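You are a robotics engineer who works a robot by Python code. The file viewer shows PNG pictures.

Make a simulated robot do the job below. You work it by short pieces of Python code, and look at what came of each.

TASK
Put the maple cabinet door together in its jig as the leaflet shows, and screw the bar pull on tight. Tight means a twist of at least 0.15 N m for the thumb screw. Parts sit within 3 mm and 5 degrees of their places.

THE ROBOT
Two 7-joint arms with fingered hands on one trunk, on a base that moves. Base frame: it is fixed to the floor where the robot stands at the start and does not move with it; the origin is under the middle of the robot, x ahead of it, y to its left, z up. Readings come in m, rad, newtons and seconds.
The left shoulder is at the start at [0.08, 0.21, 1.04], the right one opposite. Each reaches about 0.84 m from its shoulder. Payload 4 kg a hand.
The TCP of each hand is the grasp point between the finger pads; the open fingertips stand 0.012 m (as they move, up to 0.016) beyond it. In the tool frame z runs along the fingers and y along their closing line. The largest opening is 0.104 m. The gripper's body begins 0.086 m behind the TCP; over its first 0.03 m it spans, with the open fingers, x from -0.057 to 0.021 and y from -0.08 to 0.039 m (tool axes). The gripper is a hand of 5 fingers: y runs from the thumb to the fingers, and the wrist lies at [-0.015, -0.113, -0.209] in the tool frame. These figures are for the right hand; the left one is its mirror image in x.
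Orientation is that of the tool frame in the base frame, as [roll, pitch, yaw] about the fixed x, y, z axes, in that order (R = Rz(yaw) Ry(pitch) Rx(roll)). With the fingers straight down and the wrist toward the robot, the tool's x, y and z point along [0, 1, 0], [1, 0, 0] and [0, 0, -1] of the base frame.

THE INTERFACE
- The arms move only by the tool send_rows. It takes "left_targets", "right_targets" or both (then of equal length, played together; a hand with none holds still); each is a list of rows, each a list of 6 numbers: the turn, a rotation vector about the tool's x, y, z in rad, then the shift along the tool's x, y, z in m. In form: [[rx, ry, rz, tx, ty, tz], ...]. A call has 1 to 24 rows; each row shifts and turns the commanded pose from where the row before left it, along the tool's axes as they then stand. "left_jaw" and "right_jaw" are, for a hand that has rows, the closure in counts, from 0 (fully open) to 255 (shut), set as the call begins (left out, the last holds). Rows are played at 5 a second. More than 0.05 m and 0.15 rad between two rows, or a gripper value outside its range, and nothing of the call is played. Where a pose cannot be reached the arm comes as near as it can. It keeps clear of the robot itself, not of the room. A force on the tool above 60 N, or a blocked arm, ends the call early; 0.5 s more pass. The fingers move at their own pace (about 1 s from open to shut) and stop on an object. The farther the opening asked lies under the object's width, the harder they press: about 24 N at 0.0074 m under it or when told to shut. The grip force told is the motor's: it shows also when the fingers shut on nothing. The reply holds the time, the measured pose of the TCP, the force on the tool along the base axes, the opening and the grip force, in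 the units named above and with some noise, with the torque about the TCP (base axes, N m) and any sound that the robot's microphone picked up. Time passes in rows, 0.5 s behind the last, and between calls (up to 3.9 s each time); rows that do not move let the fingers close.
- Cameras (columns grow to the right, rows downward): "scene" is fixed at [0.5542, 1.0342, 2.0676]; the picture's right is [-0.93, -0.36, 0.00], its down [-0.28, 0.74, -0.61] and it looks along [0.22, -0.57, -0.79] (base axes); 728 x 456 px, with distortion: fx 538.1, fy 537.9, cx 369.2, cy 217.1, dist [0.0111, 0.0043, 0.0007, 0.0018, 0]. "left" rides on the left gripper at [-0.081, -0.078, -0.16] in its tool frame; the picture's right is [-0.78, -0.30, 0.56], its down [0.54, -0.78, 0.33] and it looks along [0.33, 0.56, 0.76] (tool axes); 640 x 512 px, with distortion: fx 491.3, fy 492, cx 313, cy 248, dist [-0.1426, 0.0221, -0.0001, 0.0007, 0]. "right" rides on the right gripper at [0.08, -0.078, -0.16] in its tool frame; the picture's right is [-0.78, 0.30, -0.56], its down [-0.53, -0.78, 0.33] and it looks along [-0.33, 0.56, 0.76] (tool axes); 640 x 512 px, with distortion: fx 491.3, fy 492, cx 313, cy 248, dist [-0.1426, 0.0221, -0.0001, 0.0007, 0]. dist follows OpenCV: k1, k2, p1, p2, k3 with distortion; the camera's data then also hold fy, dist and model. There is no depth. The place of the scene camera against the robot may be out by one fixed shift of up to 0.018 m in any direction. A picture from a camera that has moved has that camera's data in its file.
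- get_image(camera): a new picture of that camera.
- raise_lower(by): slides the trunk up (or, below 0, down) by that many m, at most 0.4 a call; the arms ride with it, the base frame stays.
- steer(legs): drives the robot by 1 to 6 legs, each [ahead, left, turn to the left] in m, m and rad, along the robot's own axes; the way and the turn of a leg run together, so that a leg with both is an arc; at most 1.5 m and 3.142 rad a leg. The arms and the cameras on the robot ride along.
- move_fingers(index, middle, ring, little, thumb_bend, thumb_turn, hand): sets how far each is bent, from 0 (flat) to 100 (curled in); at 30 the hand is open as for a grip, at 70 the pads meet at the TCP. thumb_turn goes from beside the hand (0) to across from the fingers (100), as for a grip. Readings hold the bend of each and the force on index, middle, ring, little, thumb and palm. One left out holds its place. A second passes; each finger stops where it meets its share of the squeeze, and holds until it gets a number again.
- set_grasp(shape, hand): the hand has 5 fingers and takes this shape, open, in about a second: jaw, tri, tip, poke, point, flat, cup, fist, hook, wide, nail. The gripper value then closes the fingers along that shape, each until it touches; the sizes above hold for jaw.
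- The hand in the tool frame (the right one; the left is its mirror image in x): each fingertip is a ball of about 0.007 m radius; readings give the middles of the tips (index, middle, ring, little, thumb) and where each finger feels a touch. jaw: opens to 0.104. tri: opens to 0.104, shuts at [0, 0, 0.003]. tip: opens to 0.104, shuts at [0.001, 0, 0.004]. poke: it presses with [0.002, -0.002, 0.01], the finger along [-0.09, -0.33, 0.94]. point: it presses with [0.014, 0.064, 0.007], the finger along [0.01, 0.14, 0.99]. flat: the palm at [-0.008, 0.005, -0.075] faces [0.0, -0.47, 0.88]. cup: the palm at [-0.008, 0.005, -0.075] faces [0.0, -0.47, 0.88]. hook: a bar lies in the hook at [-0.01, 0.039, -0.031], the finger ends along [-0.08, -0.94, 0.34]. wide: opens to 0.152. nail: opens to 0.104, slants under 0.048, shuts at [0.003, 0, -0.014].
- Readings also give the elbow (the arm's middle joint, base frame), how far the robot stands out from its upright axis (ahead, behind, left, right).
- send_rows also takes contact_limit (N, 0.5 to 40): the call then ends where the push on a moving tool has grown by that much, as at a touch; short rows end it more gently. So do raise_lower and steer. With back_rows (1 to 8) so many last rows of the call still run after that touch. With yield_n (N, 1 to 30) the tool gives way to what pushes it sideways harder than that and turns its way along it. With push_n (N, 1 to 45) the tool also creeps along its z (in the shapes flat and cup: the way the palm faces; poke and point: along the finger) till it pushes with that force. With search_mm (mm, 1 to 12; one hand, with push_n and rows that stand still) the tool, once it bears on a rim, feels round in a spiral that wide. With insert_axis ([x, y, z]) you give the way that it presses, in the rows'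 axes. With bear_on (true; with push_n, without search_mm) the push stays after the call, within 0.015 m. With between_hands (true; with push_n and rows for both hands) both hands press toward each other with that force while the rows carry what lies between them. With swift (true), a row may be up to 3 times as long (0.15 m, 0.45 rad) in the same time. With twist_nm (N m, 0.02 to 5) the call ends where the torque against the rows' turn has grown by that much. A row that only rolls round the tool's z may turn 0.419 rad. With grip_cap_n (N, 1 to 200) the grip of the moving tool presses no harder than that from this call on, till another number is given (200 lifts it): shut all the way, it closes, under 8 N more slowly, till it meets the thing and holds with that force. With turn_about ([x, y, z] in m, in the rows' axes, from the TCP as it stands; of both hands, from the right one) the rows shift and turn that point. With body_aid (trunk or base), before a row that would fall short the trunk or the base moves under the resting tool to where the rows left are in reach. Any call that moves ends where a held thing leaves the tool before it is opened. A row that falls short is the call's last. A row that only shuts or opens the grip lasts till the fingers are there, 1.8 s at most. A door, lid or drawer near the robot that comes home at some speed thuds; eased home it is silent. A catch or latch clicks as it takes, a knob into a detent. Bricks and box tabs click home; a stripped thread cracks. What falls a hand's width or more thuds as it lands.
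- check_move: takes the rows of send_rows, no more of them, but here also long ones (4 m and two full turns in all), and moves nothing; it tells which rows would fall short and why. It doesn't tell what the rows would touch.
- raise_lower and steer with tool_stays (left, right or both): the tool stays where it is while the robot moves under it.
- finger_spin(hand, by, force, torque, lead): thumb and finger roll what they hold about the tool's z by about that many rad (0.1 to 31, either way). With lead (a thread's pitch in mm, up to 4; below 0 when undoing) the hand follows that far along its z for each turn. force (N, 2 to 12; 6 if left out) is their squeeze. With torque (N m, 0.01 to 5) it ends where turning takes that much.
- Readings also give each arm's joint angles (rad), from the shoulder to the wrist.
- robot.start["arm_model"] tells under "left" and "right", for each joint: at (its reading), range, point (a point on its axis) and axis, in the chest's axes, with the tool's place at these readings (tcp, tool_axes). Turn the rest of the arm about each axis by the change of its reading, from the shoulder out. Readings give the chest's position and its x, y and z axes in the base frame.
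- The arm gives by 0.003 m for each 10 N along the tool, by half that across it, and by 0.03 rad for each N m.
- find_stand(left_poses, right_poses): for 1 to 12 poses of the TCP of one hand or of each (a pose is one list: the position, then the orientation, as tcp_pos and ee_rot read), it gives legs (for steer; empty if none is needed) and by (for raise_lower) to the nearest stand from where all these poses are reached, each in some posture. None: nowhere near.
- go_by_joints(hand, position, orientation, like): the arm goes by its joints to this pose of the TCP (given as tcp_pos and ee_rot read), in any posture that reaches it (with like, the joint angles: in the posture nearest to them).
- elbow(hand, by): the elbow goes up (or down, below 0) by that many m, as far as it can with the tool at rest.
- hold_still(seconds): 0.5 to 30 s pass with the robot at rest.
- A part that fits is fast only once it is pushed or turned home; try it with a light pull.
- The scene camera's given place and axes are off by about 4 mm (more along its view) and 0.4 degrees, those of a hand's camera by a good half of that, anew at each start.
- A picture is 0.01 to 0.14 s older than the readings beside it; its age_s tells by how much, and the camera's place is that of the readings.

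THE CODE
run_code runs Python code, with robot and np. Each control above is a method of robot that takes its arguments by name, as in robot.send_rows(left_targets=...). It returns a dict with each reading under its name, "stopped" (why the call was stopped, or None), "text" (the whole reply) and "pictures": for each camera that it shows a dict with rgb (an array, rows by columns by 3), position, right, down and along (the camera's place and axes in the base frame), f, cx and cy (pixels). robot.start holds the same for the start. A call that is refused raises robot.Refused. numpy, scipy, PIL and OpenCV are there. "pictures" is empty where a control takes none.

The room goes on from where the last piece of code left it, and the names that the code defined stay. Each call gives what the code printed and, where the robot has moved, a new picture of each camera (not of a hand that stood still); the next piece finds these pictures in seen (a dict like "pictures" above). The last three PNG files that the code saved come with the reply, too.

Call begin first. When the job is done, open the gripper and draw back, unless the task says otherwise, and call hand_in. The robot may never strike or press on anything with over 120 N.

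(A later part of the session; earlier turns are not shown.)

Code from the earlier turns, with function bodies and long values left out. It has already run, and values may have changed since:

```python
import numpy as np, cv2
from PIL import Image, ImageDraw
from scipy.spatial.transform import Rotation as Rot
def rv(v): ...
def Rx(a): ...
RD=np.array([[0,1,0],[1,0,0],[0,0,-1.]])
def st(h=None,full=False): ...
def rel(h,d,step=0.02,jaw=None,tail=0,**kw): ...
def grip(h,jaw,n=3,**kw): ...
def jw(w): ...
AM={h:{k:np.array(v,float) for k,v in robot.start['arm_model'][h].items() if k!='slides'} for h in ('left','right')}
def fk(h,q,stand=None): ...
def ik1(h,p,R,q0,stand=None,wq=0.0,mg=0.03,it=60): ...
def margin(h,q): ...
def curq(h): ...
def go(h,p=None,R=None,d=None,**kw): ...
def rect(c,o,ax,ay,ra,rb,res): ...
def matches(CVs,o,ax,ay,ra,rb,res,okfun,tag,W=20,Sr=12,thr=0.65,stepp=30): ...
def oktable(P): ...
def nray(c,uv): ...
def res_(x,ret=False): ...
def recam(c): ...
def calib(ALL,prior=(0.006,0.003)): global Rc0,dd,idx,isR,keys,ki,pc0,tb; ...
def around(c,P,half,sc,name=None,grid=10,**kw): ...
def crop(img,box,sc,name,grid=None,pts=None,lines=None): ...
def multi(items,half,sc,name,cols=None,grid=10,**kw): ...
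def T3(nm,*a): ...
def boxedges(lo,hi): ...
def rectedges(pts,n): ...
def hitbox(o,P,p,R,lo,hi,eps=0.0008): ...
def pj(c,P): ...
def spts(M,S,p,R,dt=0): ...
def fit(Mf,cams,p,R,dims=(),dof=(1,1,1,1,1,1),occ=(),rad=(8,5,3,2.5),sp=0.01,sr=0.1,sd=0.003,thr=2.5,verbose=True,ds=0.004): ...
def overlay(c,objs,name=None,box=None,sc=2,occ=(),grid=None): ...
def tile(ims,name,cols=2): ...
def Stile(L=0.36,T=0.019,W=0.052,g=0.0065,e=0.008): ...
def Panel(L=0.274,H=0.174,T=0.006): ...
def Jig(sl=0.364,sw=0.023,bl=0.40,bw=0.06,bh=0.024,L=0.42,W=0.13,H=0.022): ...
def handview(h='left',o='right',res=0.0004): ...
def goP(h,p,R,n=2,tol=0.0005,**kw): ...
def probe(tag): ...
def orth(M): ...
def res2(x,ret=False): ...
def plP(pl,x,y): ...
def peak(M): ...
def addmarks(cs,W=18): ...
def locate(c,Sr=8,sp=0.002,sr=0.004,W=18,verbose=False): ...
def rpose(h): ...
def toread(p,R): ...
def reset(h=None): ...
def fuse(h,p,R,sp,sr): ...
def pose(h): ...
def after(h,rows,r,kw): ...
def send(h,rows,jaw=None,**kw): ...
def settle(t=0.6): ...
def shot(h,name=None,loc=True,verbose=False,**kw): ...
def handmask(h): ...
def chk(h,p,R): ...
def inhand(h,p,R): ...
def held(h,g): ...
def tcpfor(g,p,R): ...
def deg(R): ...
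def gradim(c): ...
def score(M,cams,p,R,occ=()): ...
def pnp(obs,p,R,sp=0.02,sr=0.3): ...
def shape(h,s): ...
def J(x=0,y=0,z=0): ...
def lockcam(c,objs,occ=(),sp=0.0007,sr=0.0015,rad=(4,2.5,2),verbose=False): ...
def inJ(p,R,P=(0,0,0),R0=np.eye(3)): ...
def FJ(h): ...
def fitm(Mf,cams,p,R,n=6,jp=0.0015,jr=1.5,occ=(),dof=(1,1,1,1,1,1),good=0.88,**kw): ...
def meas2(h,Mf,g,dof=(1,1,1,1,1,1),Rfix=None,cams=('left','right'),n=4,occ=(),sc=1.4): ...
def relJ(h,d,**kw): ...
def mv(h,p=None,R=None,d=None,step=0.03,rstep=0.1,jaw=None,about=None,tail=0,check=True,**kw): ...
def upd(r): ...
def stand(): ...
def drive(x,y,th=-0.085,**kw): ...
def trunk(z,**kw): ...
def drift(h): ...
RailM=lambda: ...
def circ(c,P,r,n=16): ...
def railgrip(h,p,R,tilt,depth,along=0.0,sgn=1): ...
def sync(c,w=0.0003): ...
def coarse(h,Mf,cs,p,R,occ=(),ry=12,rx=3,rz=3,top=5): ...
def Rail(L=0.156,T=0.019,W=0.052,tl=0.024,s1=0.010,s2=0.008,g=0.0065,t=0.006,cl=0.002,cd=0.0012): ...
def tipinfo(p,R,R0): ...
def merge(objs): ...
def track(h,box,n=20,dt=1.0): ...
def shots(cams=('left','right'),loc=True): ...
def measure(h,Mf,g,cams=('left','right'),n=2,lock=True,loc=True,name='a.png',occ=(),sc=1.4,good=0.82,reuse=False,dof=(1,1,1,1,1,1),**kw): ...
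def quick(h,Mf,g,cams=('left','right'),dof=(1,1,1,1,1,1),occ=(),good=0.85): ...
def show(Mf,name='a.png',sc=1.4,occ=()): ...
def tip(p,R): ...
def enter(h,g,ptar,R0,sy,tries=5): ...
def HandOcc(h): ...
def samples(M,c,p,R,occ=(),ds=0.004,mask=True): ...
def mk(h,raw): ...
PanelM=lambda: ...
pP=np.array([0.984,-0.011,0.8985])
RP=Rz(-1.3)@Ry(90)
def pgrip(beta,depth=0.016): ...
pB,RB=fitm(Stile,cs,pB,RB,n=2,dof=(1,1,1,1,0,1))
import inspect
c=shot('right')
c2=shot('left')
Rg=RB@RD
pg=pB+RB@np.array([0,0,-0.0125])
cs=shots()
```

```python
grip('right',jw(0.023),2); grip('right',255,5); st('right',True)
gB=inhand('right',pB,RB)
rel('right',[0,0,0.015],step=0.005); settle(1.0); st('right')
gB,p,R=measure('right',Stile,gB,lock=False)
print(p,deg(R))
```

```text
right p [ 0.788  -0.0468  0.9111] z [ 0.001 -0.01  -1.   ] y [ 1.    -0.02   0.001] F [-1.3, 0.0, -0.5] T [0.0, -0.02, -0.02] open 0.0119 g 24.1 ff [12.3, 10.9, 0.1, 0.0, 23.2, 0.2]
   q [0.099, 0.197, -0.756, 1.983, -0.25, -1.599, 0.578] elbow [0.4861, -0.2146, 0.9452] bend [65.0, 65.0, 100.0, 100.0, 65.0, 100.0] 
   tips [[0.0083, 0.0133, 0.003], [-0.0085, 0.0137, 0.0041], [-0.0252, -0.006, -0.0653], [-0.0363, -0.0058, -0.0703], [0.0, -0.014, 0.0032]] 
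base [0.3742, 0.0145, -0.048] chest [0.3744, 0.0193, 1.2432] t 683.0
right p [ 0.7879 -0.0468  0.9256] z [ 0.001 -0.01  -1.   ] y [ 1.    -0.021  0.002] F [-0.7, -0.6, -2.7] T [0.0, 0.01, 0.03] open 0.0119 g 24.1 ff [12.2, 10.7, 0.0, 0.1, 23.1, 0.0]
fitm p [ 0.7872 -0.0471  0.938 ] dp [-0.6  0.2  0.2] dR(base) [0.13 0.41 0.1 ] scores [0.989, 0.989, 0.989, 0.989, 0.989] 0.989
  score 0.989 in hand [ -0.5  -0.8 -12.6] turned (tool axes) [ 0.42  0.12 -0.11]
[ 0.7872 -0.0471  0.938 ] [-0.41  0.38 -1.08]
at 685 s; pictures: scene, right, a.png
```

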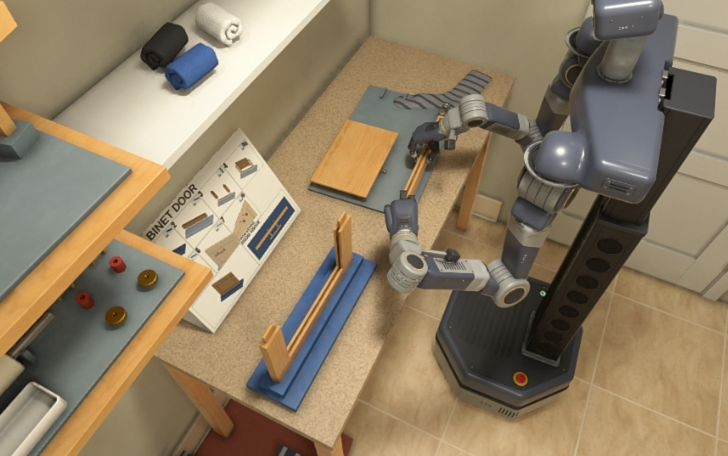

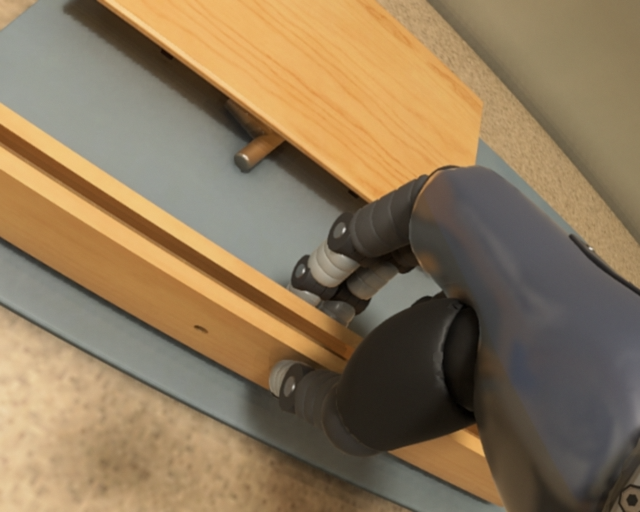

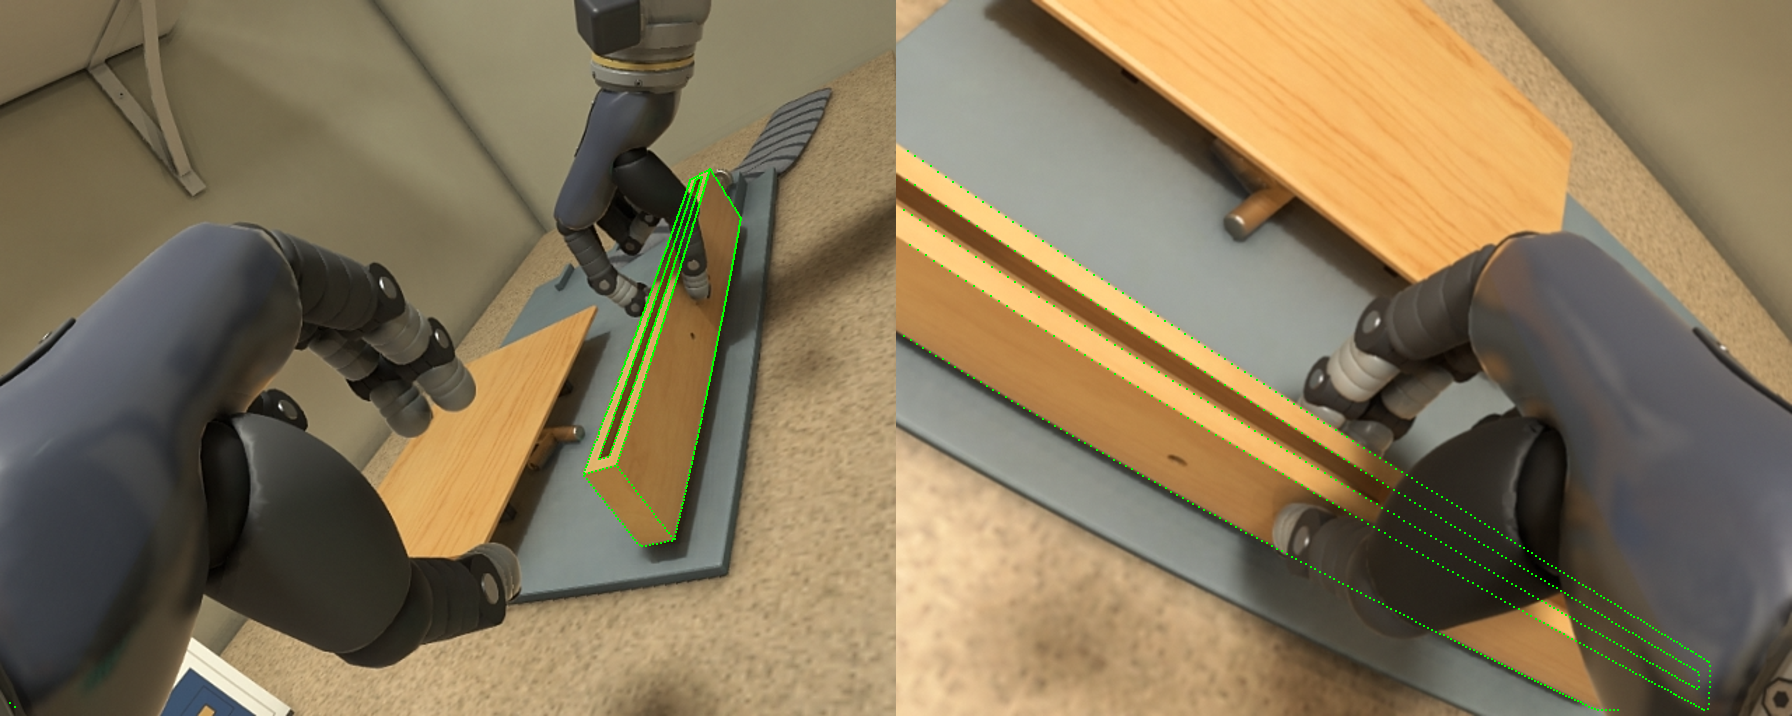

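```python
RHr=Rx(90)@RD; RHl=Rx(-90)@RD
def pathchk(h,poses,q=None,stand=None,n=10,verbose=True):
    q=curq(h) if q is None else q; p0,R0=fk(h,q,stand)[:2]; worst=0;mm=9
    for p1,R1 in poses:
        w=Rot.from_matrix(R0.T@R1).as_rotvec()
        for t in np.linspace(0,1,n+1)[1:]:
            q,e=ik1(h,p0+(np.array(p1)-p0)*t,R0@rv(w*t),q,stand,wq=0.1); worst=max(worst,e); mm=min(mm,margin(h,q))
        p0,R0=np.array(p1),R1
        if verbose: print(h,np.round(p1,3),'err %.4f margin %.2f'%(worst,mm),'q',q.round(2),'elbow',fk(h,q,stand)[2][3].round(3))
    return q,worst,mm
print(deg(pose('left')[1]@RD.T), curq('left'))
pathchk('left',[((0.76,0.27,1.10),pose('left')[1]),((0.77,0.27,1.18),RHl),((0.79,0.045,1.14),RHl),((0.79,0.15,1.10),RD)])
pathchk('right',[((0.79,-0.03,1.14),RD),((0.79,0.018,1.14),RHr),((0.79,-0.15,1.14),RHr)])
print(AM['left']['range'])
```

```text
[-24.   -34.09 -65.39] [ 1.255  0.314 -0.496  1.799  1.656 -1.923 -1.107]
left [0.76 0.27 1.1 ] err 0.0000 margin 0.15 q [ 1.42  0.65 -0.71  1.76  1.93 -1.76 -0.94] elbow [0.483 0.393 0.995]
left [0.77 0.27 1.18] err 0.0000 margin 0.15 q [ 1.31  0.44 -0.42  1.84  1.85 -1.64  0.67] elbow [0.488 0.332 0.964]
left [0.79  0.045 1.14 ] err 0.0000 margin 0.15 q [ 0.86 -0.01 -0.66  2.16  1.27 -1.16  0.64] elbow [0.439 0.219 0.944]
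left [0.79 0.15 1.1 ] err 0.0000 margin 0.15 q [ 0.9   1.7  -1.31  2.21  1.2  -1.57  1.35] elbow [0.643 0.462 1.277]
right [ 0.79 -0.03  1.14] err 0.0000 margin 0.05 q [-1.47  1.42  1.01  1.97 -1.34 -1.57 -0.43] elbow [0.468 0.099 1.188]
right [0.79  0.018 1.14 ] err 0.0001 margin 0.03 q [-0.81  1.87  2.37  2.1  -0.36 -1.98 -0.94] elbow [0.636 0.009 1.346]
right [ 0.79 -0.15  1.14] err 0.0111 margin 0.03 q [ 0.03  2.04  2.54  1.94 -1.19 -1.98 -1.23] elbow [ 0.7   -0.204  1.395]
[[-1.8675  1.8675]
 [-1.1519  2.1642]
 [-2.5656  2.5656]
 [ 0.0349  2.5656]
 [-2.8623  2.8623]
 [-2.0071  2.0071]
 [-3.002   3.002 ]]
at 685 s; pictures: none, as the robot has not moved
```

```python
s=stand()
for zc in (1.243,1.30,1.36):
    print('chest',zc); S_=(s[0],s[1]+0.005,s[2],zc); dz=zc-1.243
    pathchk('right',[((0.79,-0.03,0.99+dz),RD),((0.79,-0.01,1.10+dz/2),Rx(45)@RD),((0.79,0.018,1.15),RHr),((0.79,-0.12,1.15),RHr)],stand=S_)
    pathchk('left',[((0.76,0.27,1.10+dz),pose('left')[1]),((0.77,0.27,1.18),RHl),((0.79,0.045,1.15),RHl),((0.79,0.08,1.10+dz/2),Rx(-45)@RD),((0.79,0.1,1.0+dz),RD)],stand=S_)
```

```text
chest 1.243
right [ 0.79 -0.03  0.99] err 0.0000 margin 0.18 q [-0.73  0.4   0.14  2.03 -0.38 -1.83  0.33] elbow [ 0.516 -0.13   0.959]
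right [ 0.79 -0.01  1.1 ] err 0.0001 margin 0.09 q [-0.95  0.66  0.92  2.2   0.17 -1.91  0.29] elbow [ 0.538 -0.047  1.   ]
right [0.79  0.018 1.15 ] err 0.0001 margin 0.09 q [-0.22  0.08  0.17  2.12  1.14 -1.06  0.74] elbow [ 0.445 -0.191  0.943]
right [ 0.79 -0.12  1.15] err 0.0001 margin 0.09 q [ 0.26  0.2   0.23  1.99  1.47 -1.51  0.62] elbow [ 0.481 -0.202  0.945]
left [0.76 0.27 1.1 ] err 0.0000 margin 0.15 q [ 1.42  0.65 -0.72  1.76  1.93 -1.76 -0.94] elbow [0.482 0.393 0.995]
left [0.77 0.27 1.18] err 0.0000 margin 0.15 q [ 1.31  0.44 -0.42  1.84  1.85 -1.64  0.67] elbow [0.488 0.332 0.964]
left [0.79  0.045 1.15 ] err 0.0000 margin 0.15 q [ 0.86  0.02 -0.68  2.18  1.26 -1.15  0.7 ] elbow [0.447 0.227 0.943]
left [0.79 0.08 1.1 ] err 0.0000 margin 0.15 q [ 1.07  0.77 -1.13  2.27  0.98 -1.37  1.1 ] elbow [0.551 0.407 1.023]
left [0.79 0.1  1.  ] err 0.0000 margin 0.15 q [ 0.67  1.45 -1.67  2.17  0.77 -1.55  1.57] elbow [0.691 0.415 1.21 ]
chest 1.3
right [ 0.79  -0.03   1.047] err 0.0000 margin 0.18 q [-0.73  0.4   0.14  2.03 -0.38 -1.83  0.33] elbow [ 0.516 -0.13   1.016]
right [ 0.79  -0.01   1.128] err 0.0000 margin 0.18 q [-0.37  0.34  0.24  2.19  0.48 -1.68  0.61] elbow [ 0.517 -0.164  1.011]
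right [0.79  0.018 1.15 ] err 0.0000 margin 0.18 q [-0.26 -0.05  0.19  2.01  1.28 -0.96  0.49] elbow [ 0.407 -0.198  1.001]
right [ 0.79 -0.12  1.15] err 0.0000 margin 0.18 q [ 0.03  0.08  0.47  1.9   1.49 -1.49  0.4 ] elbow [ 0.449 -0.186  1.   ]
left [0.76  0.27  1.157] err 0.0000 margin 0.15 q [ 1.42  0.65 -0.72  1.76  1.93 -1.76 -0.94] elbow [0.482 0.393 1.052]
left [0.77 0.27 1.18] err 0.0000 margin 0.15 q [ 1.29  0.3  -0.39  1.77  1.77 -1.72  0.49] elbow [0.477 0.295 1.009]
left [0.79  0.045 1.15 ] err 0.0000 margin 0.15 q [ 0.76 -0.14 -0.53  2.06  1.33 -1.17  0.41] elbow [0.412 0.195 1.005]
left [0.79  0.08  1.128] err 0.0000 margin 0.15 q [ 0.94  0.43 -0.93  2.26  0.81 -1.51  0.83] elbow [0.521 0.324 1.023]
left [0.79  0.1   1.057] err 0.0000 margin 0.15 q [ 0.67  1.45 -1.67  2.17  0.77 -1.55  1.56] elbow [0.691 0.415 1.267]
chest 1.36
right [ 0.79  -0.03   1.107] err 0.0000 margin 0.18 q [-0.73  0.4   0.14  2.03 -0.38 -1.83  0.33] elbow [ 0.516 -0.13   1.076]
right [ 0.79  -0.01   1.158] err 0.0000 margin 0.18 q [-0.57  0.24  0.45  2.17  0.47 -1.58  0.52] elbow [ 0.484 -0.16   1.065]
right [0.79  0.018 1.15 ] err 0.0000 margin 0.18 q [-0.57 -0.14  0.45  1.86  1.49 -0.85  0.22] elbow [ 0.385 -0.217  1.066]
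right [ 0.79 -0.12  1.15] err 0.0000 margin 0.18 q [-0.33 -0.    0.8   1.76  1.55 -1.45  0.19] elbow [ 0.424 -0.185  1.06 ]
left [0.76  0.27  1.217] err 0.0000 margin 0.15 q [ 1.42  0.65 -0.72  1.76  1.93 -1.76 -0.94] elbow [0.482 0.393 1.112]
left [0.77 0.27 1.18] err 0.0000 margin 0.15 q [ 1.26  0.2  -0.34  1.66  1.7  -1.77  0.29] elbow [0.47  0.266 1.063]
left [0.79  0.045 1.15 ] err 0.0000 margin 0.15 q [ 0.65 -0.21 -0.39  1.91  1.43 -1.16  0.16] elbow [0.391 0.186 1.071]
left [0.79  0.08  1.158] err 0.0000 margin 0.15 q [ 0.53  0.17 -0.45  2.24  0.68 -1.56  0.57] elbow [0.488 0.248 1.062]
left [0.79  0.1   1.117] err 0.0000 margin 0.15 q [ 0.67  1.45 -1.67  2.17  0.77 -1.55  1.57] elbow [0.691 0.415 1.328]
at 685 s; pictures: none, as the robot has not moved
```

```python
trunk(1.33); st()
go('left',(0.75,0.28,1.16)); go('left',(0.77,0.29,1.20),RHl)
go('right',(0.79,-0.03,1.06),RD,step=0.015)
go('right',(0.79,-0.01,1.12),Rx(45)@RD,step=0.015,rstep=0.05); st()
gB,p,R=measure('right',Stile,gB,lock=False)
```

```text
left p [0.753  0.2418 1.1103] z [ 0.224 -0.594 -0.773] y [ 0.291 -0.716  0.635] F [0.3, 0.1, 0.0] T [0.03, 0.01, 0.01] open 0.0389 g 0.2 ff [0.1, 0.0, 0.0, 0.0, 0.0, 0.0]
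right p [ 0.7881 -0.0457  1.0132] z [ 0.003 -0.01  -1.   ] y [ 1.    -0.022  0.004] F [0.3, -0.2, -1.8] T [0.0, -0.01, 0.04] open 0.0119 g 24.4 ff [12.2, 10.8, 0.1, 0.0, 23.0, 0.0]
base [0.3742, 0.0145, -0.048] chest [0.3738, 0.0203, 1.33] t 687.4
left p [0.7695 0.2901 1.1997] z [ 0.003 -1.    -0.002] y [ 1.     0.003 -0.003] F [0.2, 0.8, 0.0] T [0.0, -0.03, 0.01] open 0.0389 g 0.0 ff [0.0, 0.1, 0.1, 0.1, 0.1, 0.1]
right p [ 0.7904 -0.0107  1.1195] z [-0.     0.703 -0.711] y [ 1.    -0.001 -0.001] F [-0.2, 0.5, -2.5] T [-0.03, -0.02, 0.0] open 0.0107 g 24.3 ff [11.9, 10.7, 0.1, 0.0, 22.5, 0.1]
base [0.3742, 0.0145, -0.048] chest [0.3735, 0.0204, 1.3305] t 699.6
fitm p [ 0.7903 -0.0193  1.1292] dp [0.4 0.5 0.5] dR(base) [-0.31  0.69 -0.42] scores [0.997, 0.997, 0.997, 0.997, 0.997] 0.997
  score 0.997 in hand [  0.2  -0.4 -12.6] turned (tool axes) [ 0.2  -0.31  0.79]
at 700 s; pictures: scene, right, left, a.png
```

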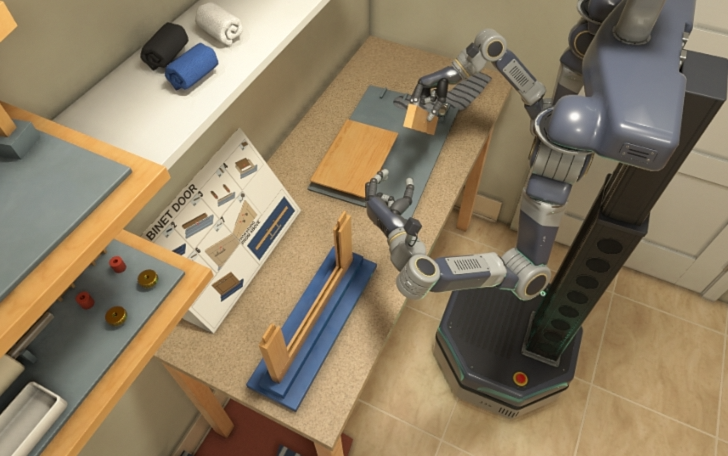

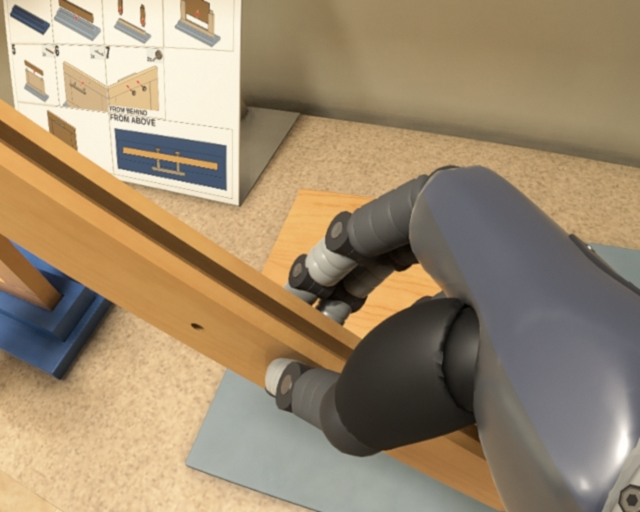

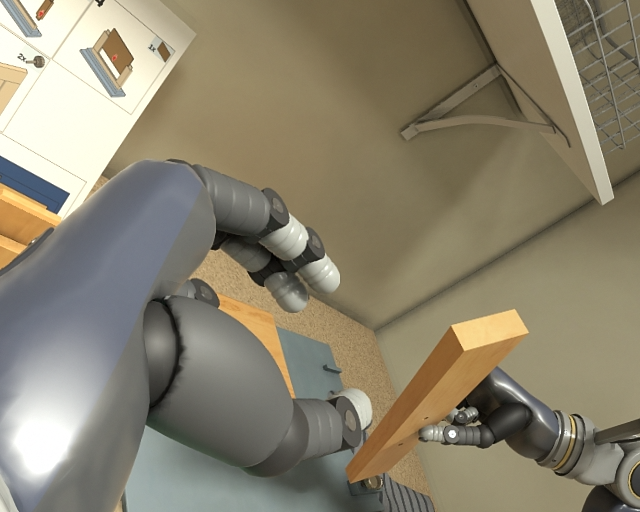

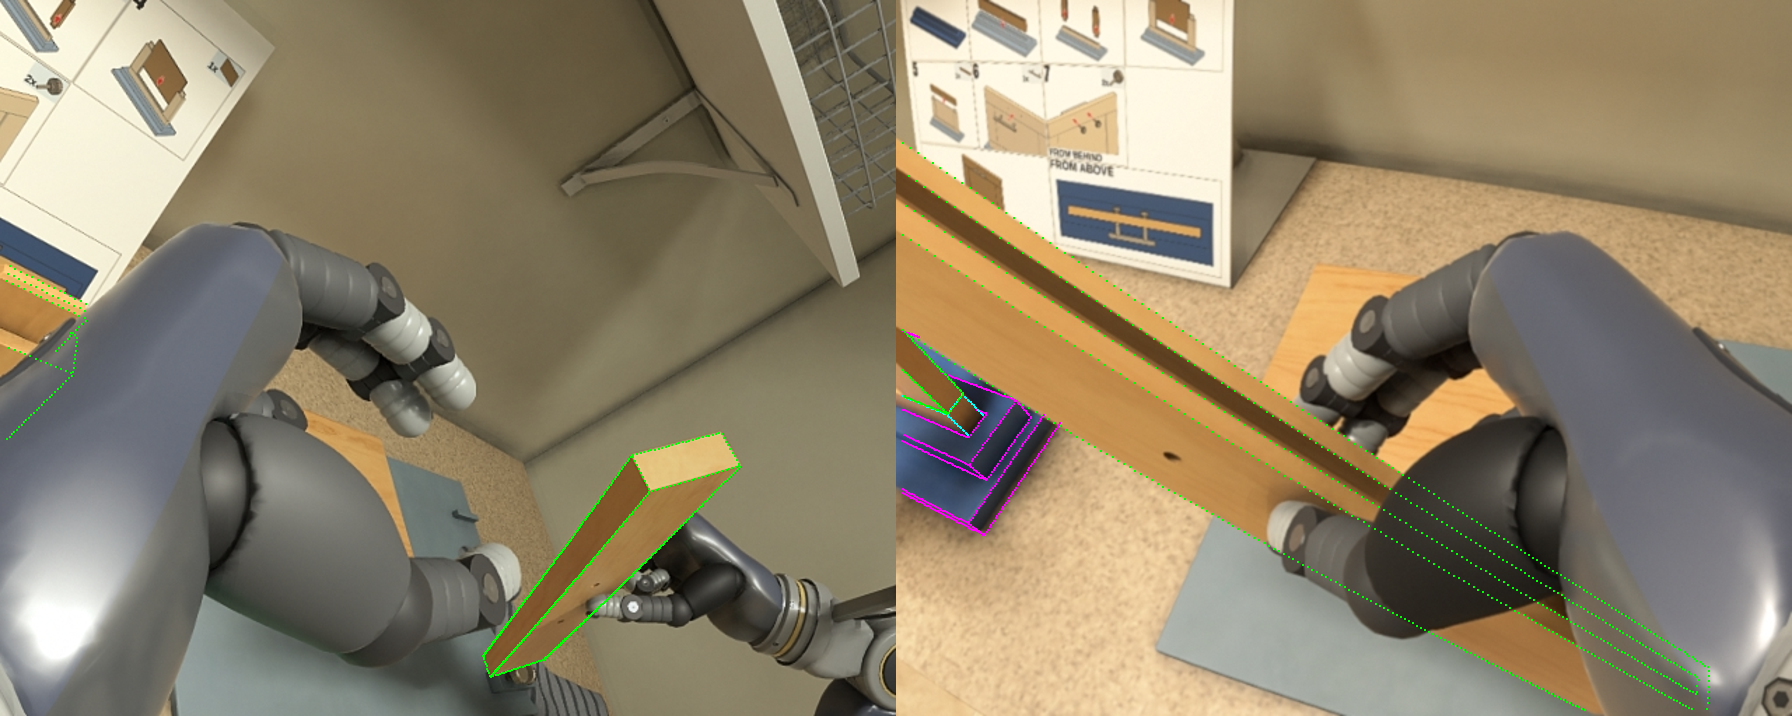

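```python
go('right',(0.79,0.018,1.15),RHr,step=0.015,rstep=0.05); st('right')
gB,p,R=measure('right',Stile,gB,lock=False)
def lgrip(p,R,depth=0.0125,along=0.0):
    Rt=np.array([-R[:,1]*0,R[:,0],R[:,2]]).T; Rt[:,0]=np.cross(Rt[:,1],Rt[:,2])
    return p+R@np.array([0,along,-0.052+depth]),Rt
pl,Rl=lgrip(p,R); print(pl,deg(Rl@RHl.T))
go('left',pl-Rl[:,2]*0.07,Rl,jaw=jw(0.036)); st()
gB,p,R=measure('right',Stile,gB,lock=False); pl,Rl=lgrip(p,R); print(pl,deg(Rl@RHl.T), inhand('left',p,R)[0])
```

```text
right p [0.79   0.0177 1.1495] z [0.003 1.    0.002] y [ 1.    -0.003 -0.   ] F [-0.4, -0.3, -2.3] T [-0.05, 0.0, 0.02] open 0.0108 g 24.4 ff [11.9, 11.0, 0.0, 0.1, 22.8, 0.0]
fitm p [0.7897 0.0041 1.1508] dp [ 0.1 -0.6  1.1] dR(base) [-0.93 -0.02 -0.11] scores [0.911, 0.911, 0.911, 0.911, 0.911] 0.911
  score 0.911 in hand [  1.2  -0.3 -13.2] turned (tool axes) [-0.11 -0.93 -0.02]
[0.7894 0.0436 1.1501] [-0.94  0.65  0.41]
left p [0.787  0.1131 1.1481] z [ 0.005 -1.     0.015] y [ 1.     0.005 -0.011] F [0.2, -0.2, 0.0] T [-0.04, -0.02, 0.02] open 0.0361 g 0.0 ff [0.0, 0.0, 0.0, 0.0, 0.0, 0.0]
right p [0.79   0.0174 1.1496] z [0.002 1.    0.003] y [ 1.    -0.002 -0.   ] F [0.6, -0.4, -2.0] T [-0.03, 0.0, 0.0] open 0.0108 g 23.7 ff [11.9, 11.0, 0.0, 0.1, 22.8, 0.1]
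base [0.3742, 0.0145, -0.048] chest [0.3753, 0.0201, 1.3308] t 706.8
fitm p [0.7893 0.0026 1.154 ] dp [-0.8 -1.4  3. ] dR(base) [ 0.15 -0.18 -0.06] scores [0.941, 0.937, 0.947, 0.944, 0.944] 0.934
  score 0.934 in hand [  4.3  -1.1 -14.6] turned (tool axes) [-0.06  0.15 -0.18]
[0.789  0.0421 1.1535] [-0.77  0.49  0.37] [-0.0046  0.0019  0.1105]
at 707 s; pictures: scene, right, left, a.png
```

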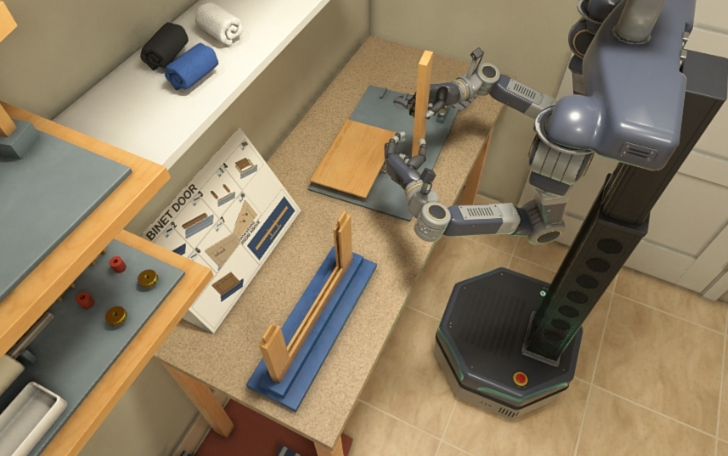

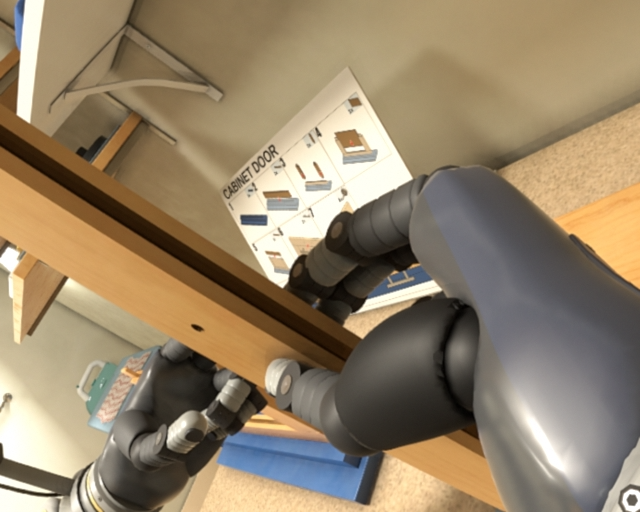

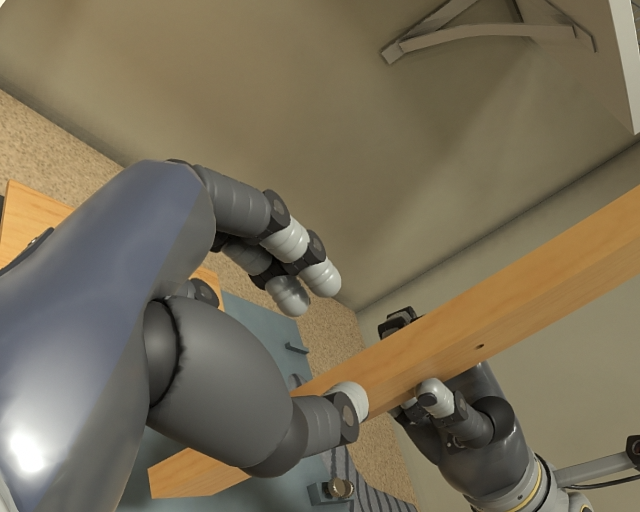

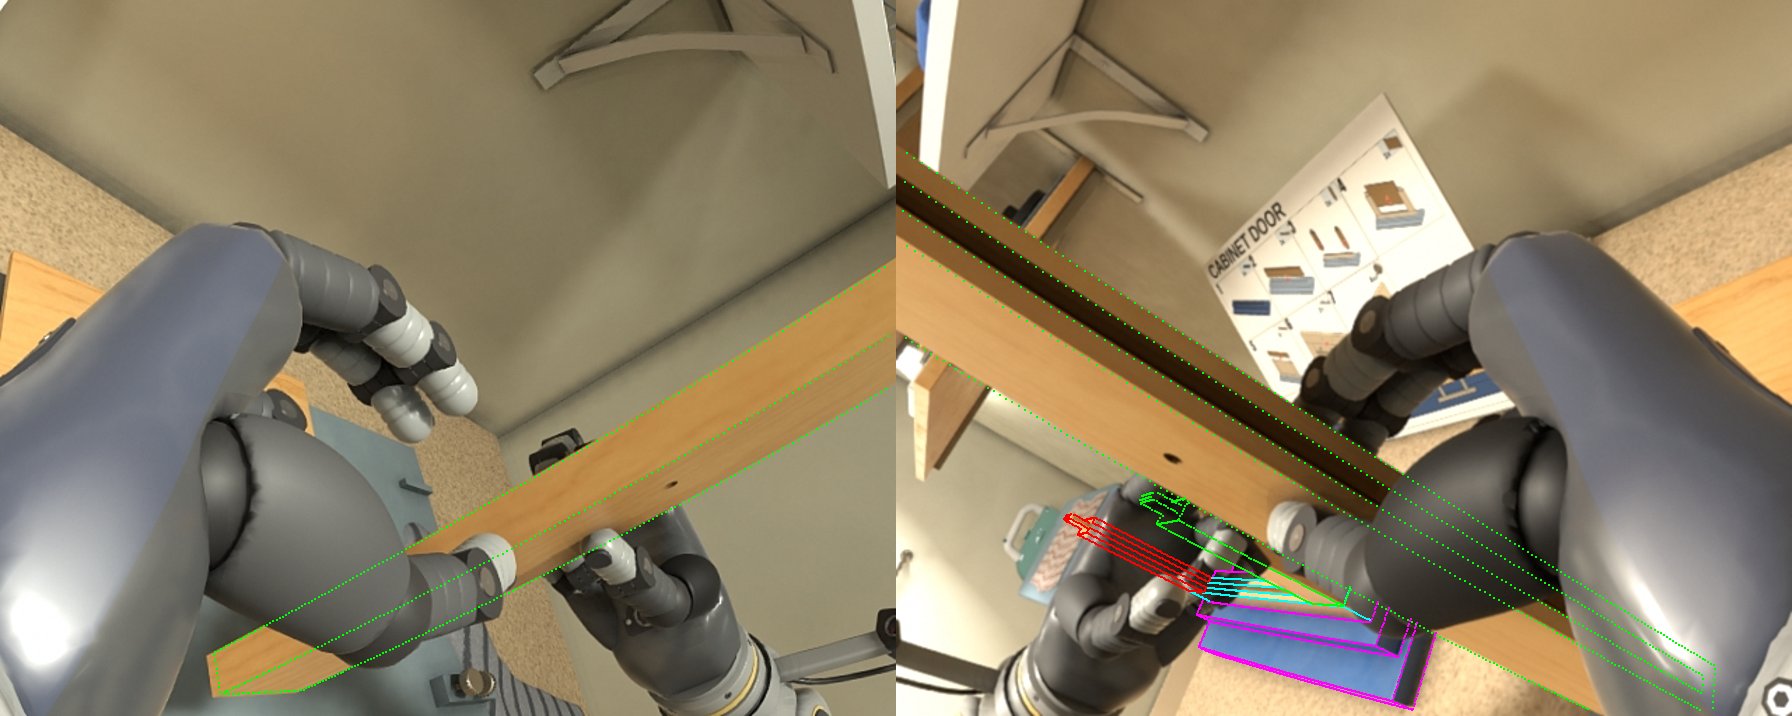

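```python
gB=(np.array([0.0004,-0.0004,-0.013]),gB[1]); p,R=held('right',gB); pl,Rl=lgrip(p,R,0.012); print(pl)
go('left',pl-Rl[:,2]*0.03,Rl,step=0.01)
r=go('left',pl,Rl,step=0.006,contact_limit=3); st(); print(pose('left')[0]-pl)
cs=shots(loc=False); tile([overlay(c,[(Stile(),p,R)],sc=1.4) for c in cs],'a.png')
```

```text
[0.7897 0.0442 1.1496]
left p [0.7902 0.0443 1.1501] z [ 0.007 -1.     0.015] y [ 1.     0.007 -0.006] F [-0.5, 0.3, 0.0] T [0.03, 0.03, -0.02] open 0.0361 g 0.1 ff [0.0, 0.1, 0.1, 0.0, 0.0, 0.0]
right p [0.7904 0.0172 1.1498] z [0.002 1.    0.003] y [ 1.    -0.002 -0.   ] F [-0.1, 0.2, -2.5] T [0.03, 0.02, 0.01] open 0.0112 g 23.8 ff [13.6, 10.5, 0.1, 0.0, 23.9, 0.0]
base [0.3742, 0.0145, -0.048] chest [0.3752, 0.0198, 1.3308] t 710.9
[0.0006 0.0001 0.0005]
at 711 s; pictures: scene, left, a.png
```

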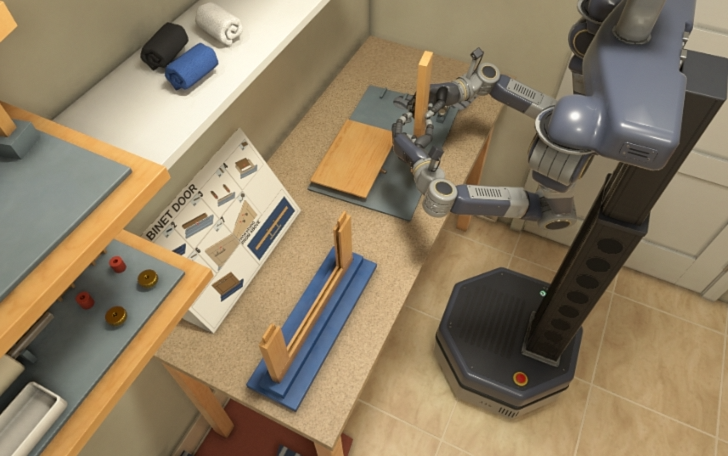

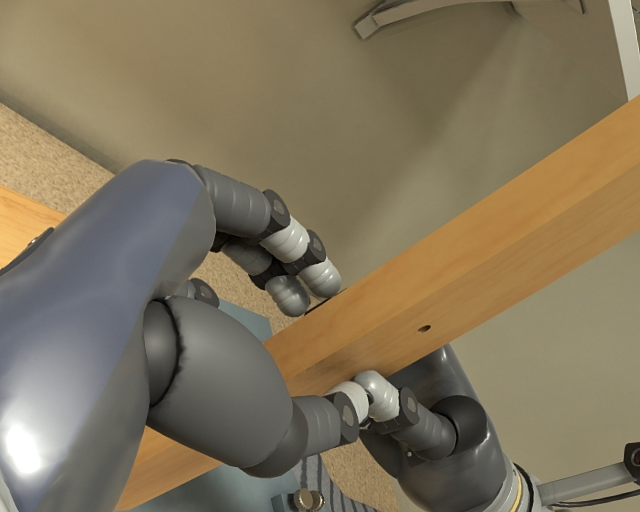

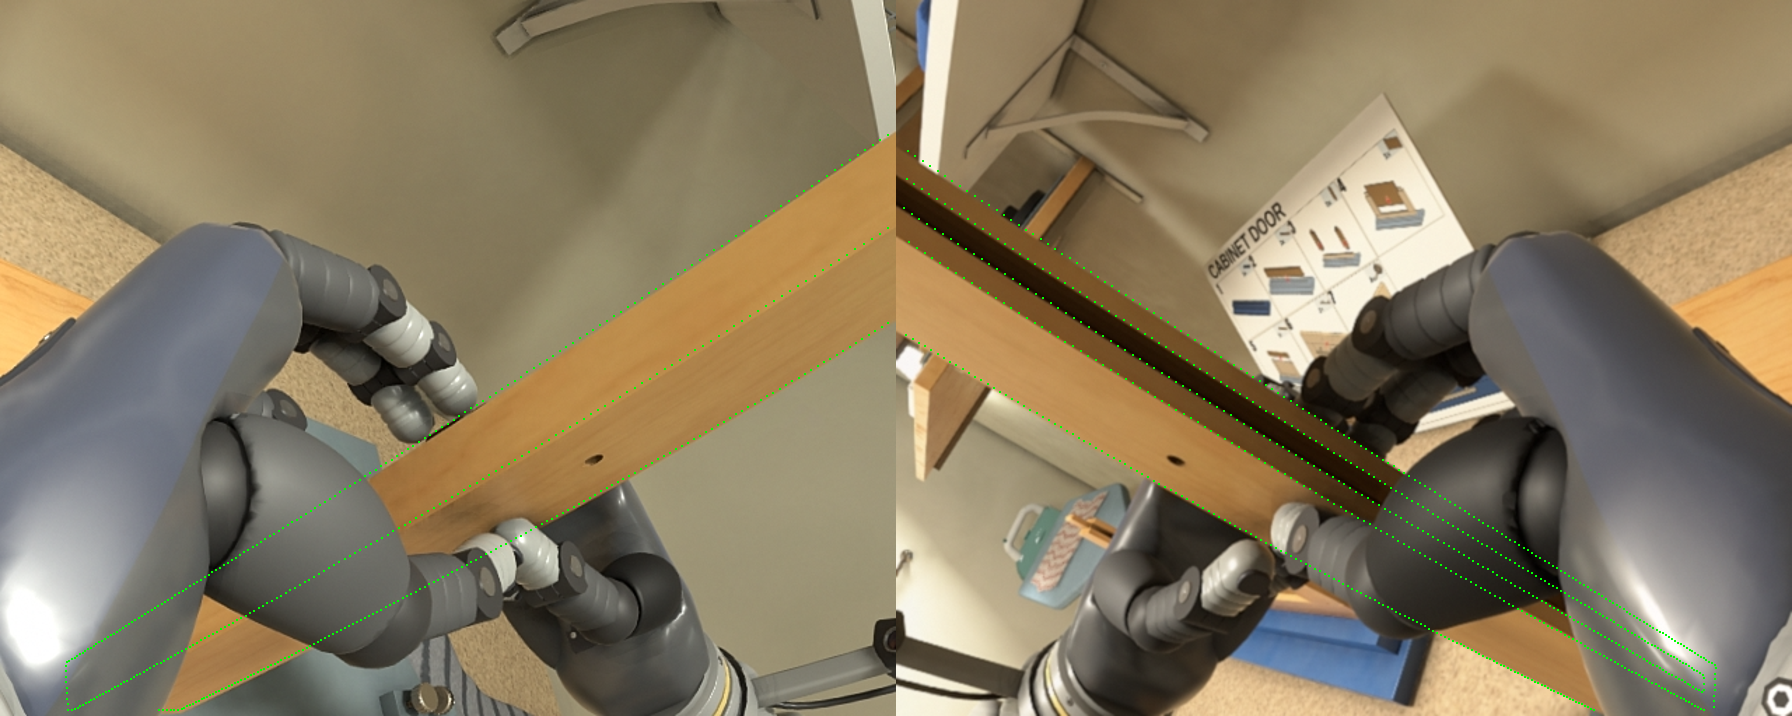

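```python
grip('left',jw(0.023),2); grip('left',255,5); st('left',True); st('right')
cs=shots(loc=False); tile([overlay(c,[(Stile(),p,R)],sc=1.4) for c in cs],'a.png')
```

```text
left p [0.7906 0.0445 1.1501] z [ 0.009 -1.     0.016] y [ 1.     0.009 -0.006] F [-0.4, -0.6, 0.5] T [-0.01, 0.01, 0.02] open 0.0107 g 24.1 ff [12.7, 9.9, 0.0, 0.1, 23.2, 0.1]
   q [1.349, -0.351, -0.935, 1.998, 1.255, -1.372, 0.218] elbow [0.4163, 0.1206, 1.0538] bend [65.0, 67.0, 100.0, 100.0, 64.0, 100.0] 
   tips [[-0.0089, 0.0118, 0.005], [0.0086, 0.012, 0.0033], [0.0254, -0.0074, -0.0634], [0.036, -0.0085, -0.0688], [0.0003, -0.0164, 0.0032]] 
base [0.3742, 0.0145, -0.048] chest [0.3752, 0.0199, 1.3308] t 713.8
right p [0.7904 0.0172 1.1498] z [0.002 1.    0.003] y [ 1.    -0.002 -0.   ] F [1.1, 0.1, -2.0] T [0.0, -0.05, -0.02] open 0.0116 g 24.0 ff [12.6, 11.7, 0.1, 0.0, 23.6, 0.1]
at 714 s; pictures: scene, left, a.png
```

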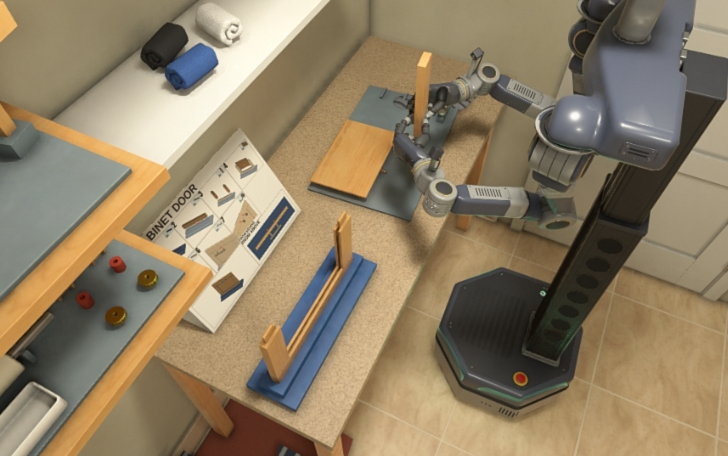

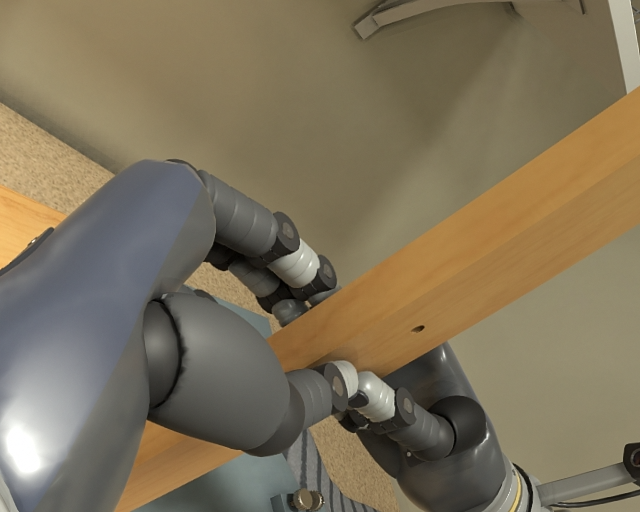

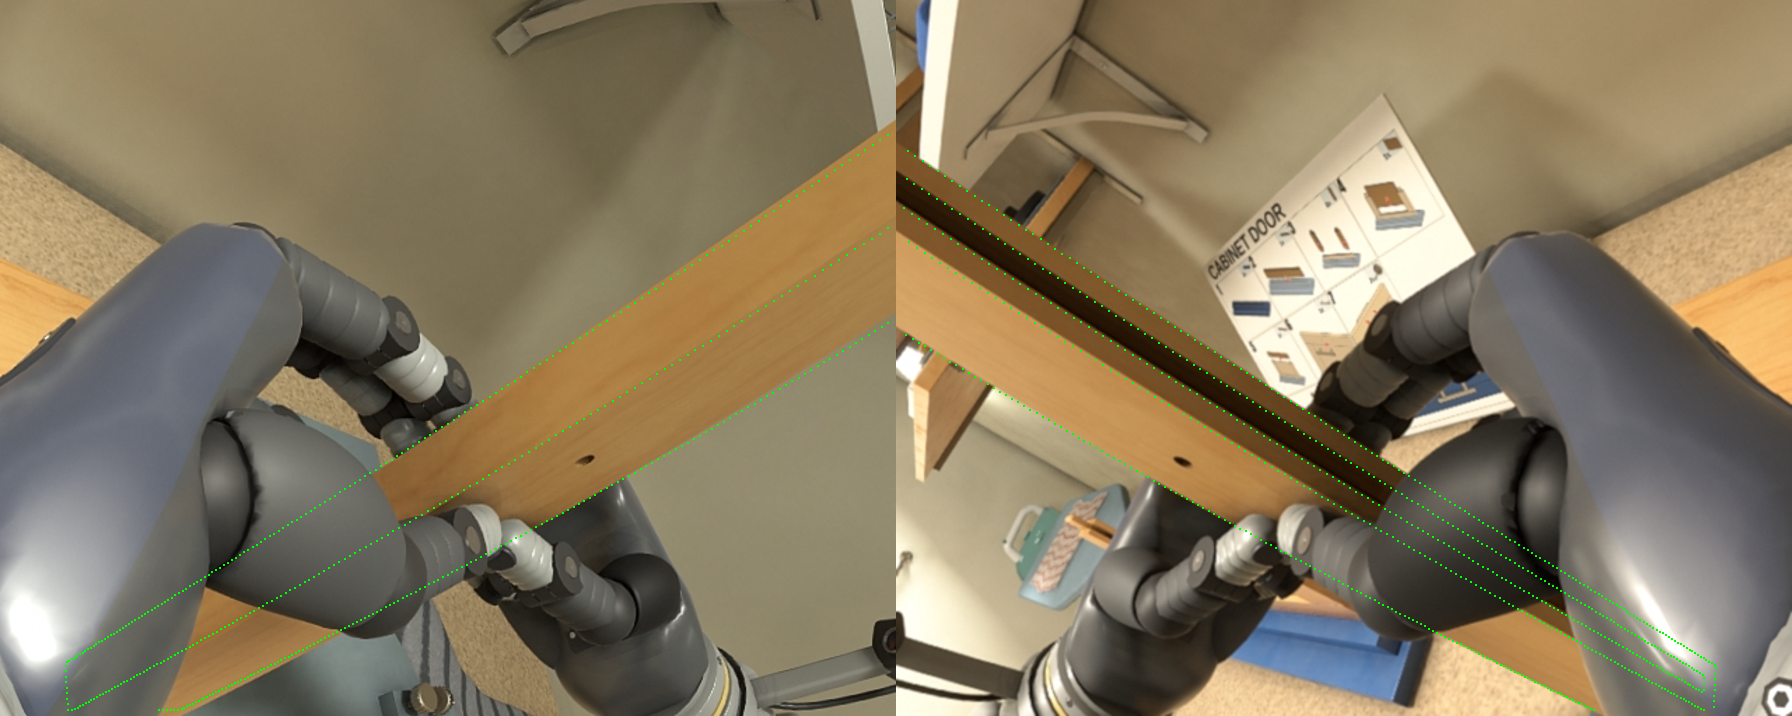

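```python
gL=inhand('left',p,R)
grip('right',jw(0.016),3); st()
grip('right',jw(0.036),3); st()
gL,p,R=measure('left',Stile,gL,lock=False,loc=False,name=None)
go('right',d=(0,-0.10,0),step=0.015); st()
gL,p,R=measure('left',Stile,gL,lock=False,loc=False)
```

```text
left p [0.7906 0.0445 1.1501] z [ 0.009 -1.     0.016] y [ 1.     0.009 -0.006] F [-1.2, 0.4, -0.2] T [0.01, -0.05, -0.05] open 0.0102 g 23.9 ff [12.1, 10.3, 0.0, 0.0, 24.1, 0.1]
right p [0.7904 0.0172 1.1498] z [0.002 1.    0.003] y [ 1.    -0.002 -0.   ] F [1.3, 0.4, -0.8] T [0.02, 0.02, -0.01] open 0.0187 g 8.3 ff [1.2, 1.4, 0.1, 0.1, 1.0, 0.0]
base [0.3742, 0.0145, -0.048] chest [0.3752, 0.0199, 1.3308] t 715.9
left p [0.7906 0.0445 1.1501] z [ 0.009 -1.     0.016] y [ 1.     0.009 -0.006] F [-0.2, 1.0, 0.6] T [0.01, 0.01, 0.01] open 0.0102 g 23.9 ff [12.4, 10.8, 0.0, 0.1, 23.2, 0.1]
right p [0.7904 0.0172 1.1498] z [0.002 1.    0.003] y [ 1.    -0.002 -0.   ] F [-0.3, 0.4, -0.8] T [0.02, 0.0, -0.03] open 0.0333 g 0.1 ff [0.0, 0.1, 0.0, 0.0, 0.0, 0.1]
base [0.3742, 0.0145, -0.048] chest [0.3752, 0.0199, 1.3308] t 717.6
fitm p [0.7903 0.0017 1.1513] dp [ 0.4 -2.6  1.1] dR(base) [ 1.32 -0.68 -0.1 ] scores [0.984, 0.989, 0.987, 0.354, 0.986] 0.988
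  score 0.988 in hand [-0.5 -0.6 42.9] turned (tool axes) [0.1  1.31 0.69]
left p [0.7906 0.0445 1.1501] z [ 0.009 -1.     0.016] y [ 1.     0.009 -0.006] F [0.3, -0.6, 0.0] T [0.01, -0.04, 0.0] open 0.0102 g 24.0 ff [12.3, 10.8, 0.0, 0.1, 23.2, 0.0]
right p [ 0.7897 -0.0836  1.1498] z [0.002 1.    0.004] y [ 1.    -0.002  0.001] F [0.4, -0.1, -0.2] T [-0.01, -0.02, 0.01] open 0.0338 g 0.0 ff [0.0, 0.1, 0.1, 0.1, 0.0, 0.0]
base [0.3742, 0.0145, -0.048] chest [0.3753, 0.0196, 1.3308] t 720.2
fitm p [0.7903 0.0017 1.154 ] dp [-0.  -0.   2.7] dR(base) [-0.04 -0.03 -0.03] scores [0.979, 0.976, 0.977, 0.986, 0.983] 0.986
  score 0.986 in hand [-3.2 -0.7 42.9] turned (tool axes) [ 0.03 -0.04  0.03]
at 720 s; pictures: scene, right, a.png
```

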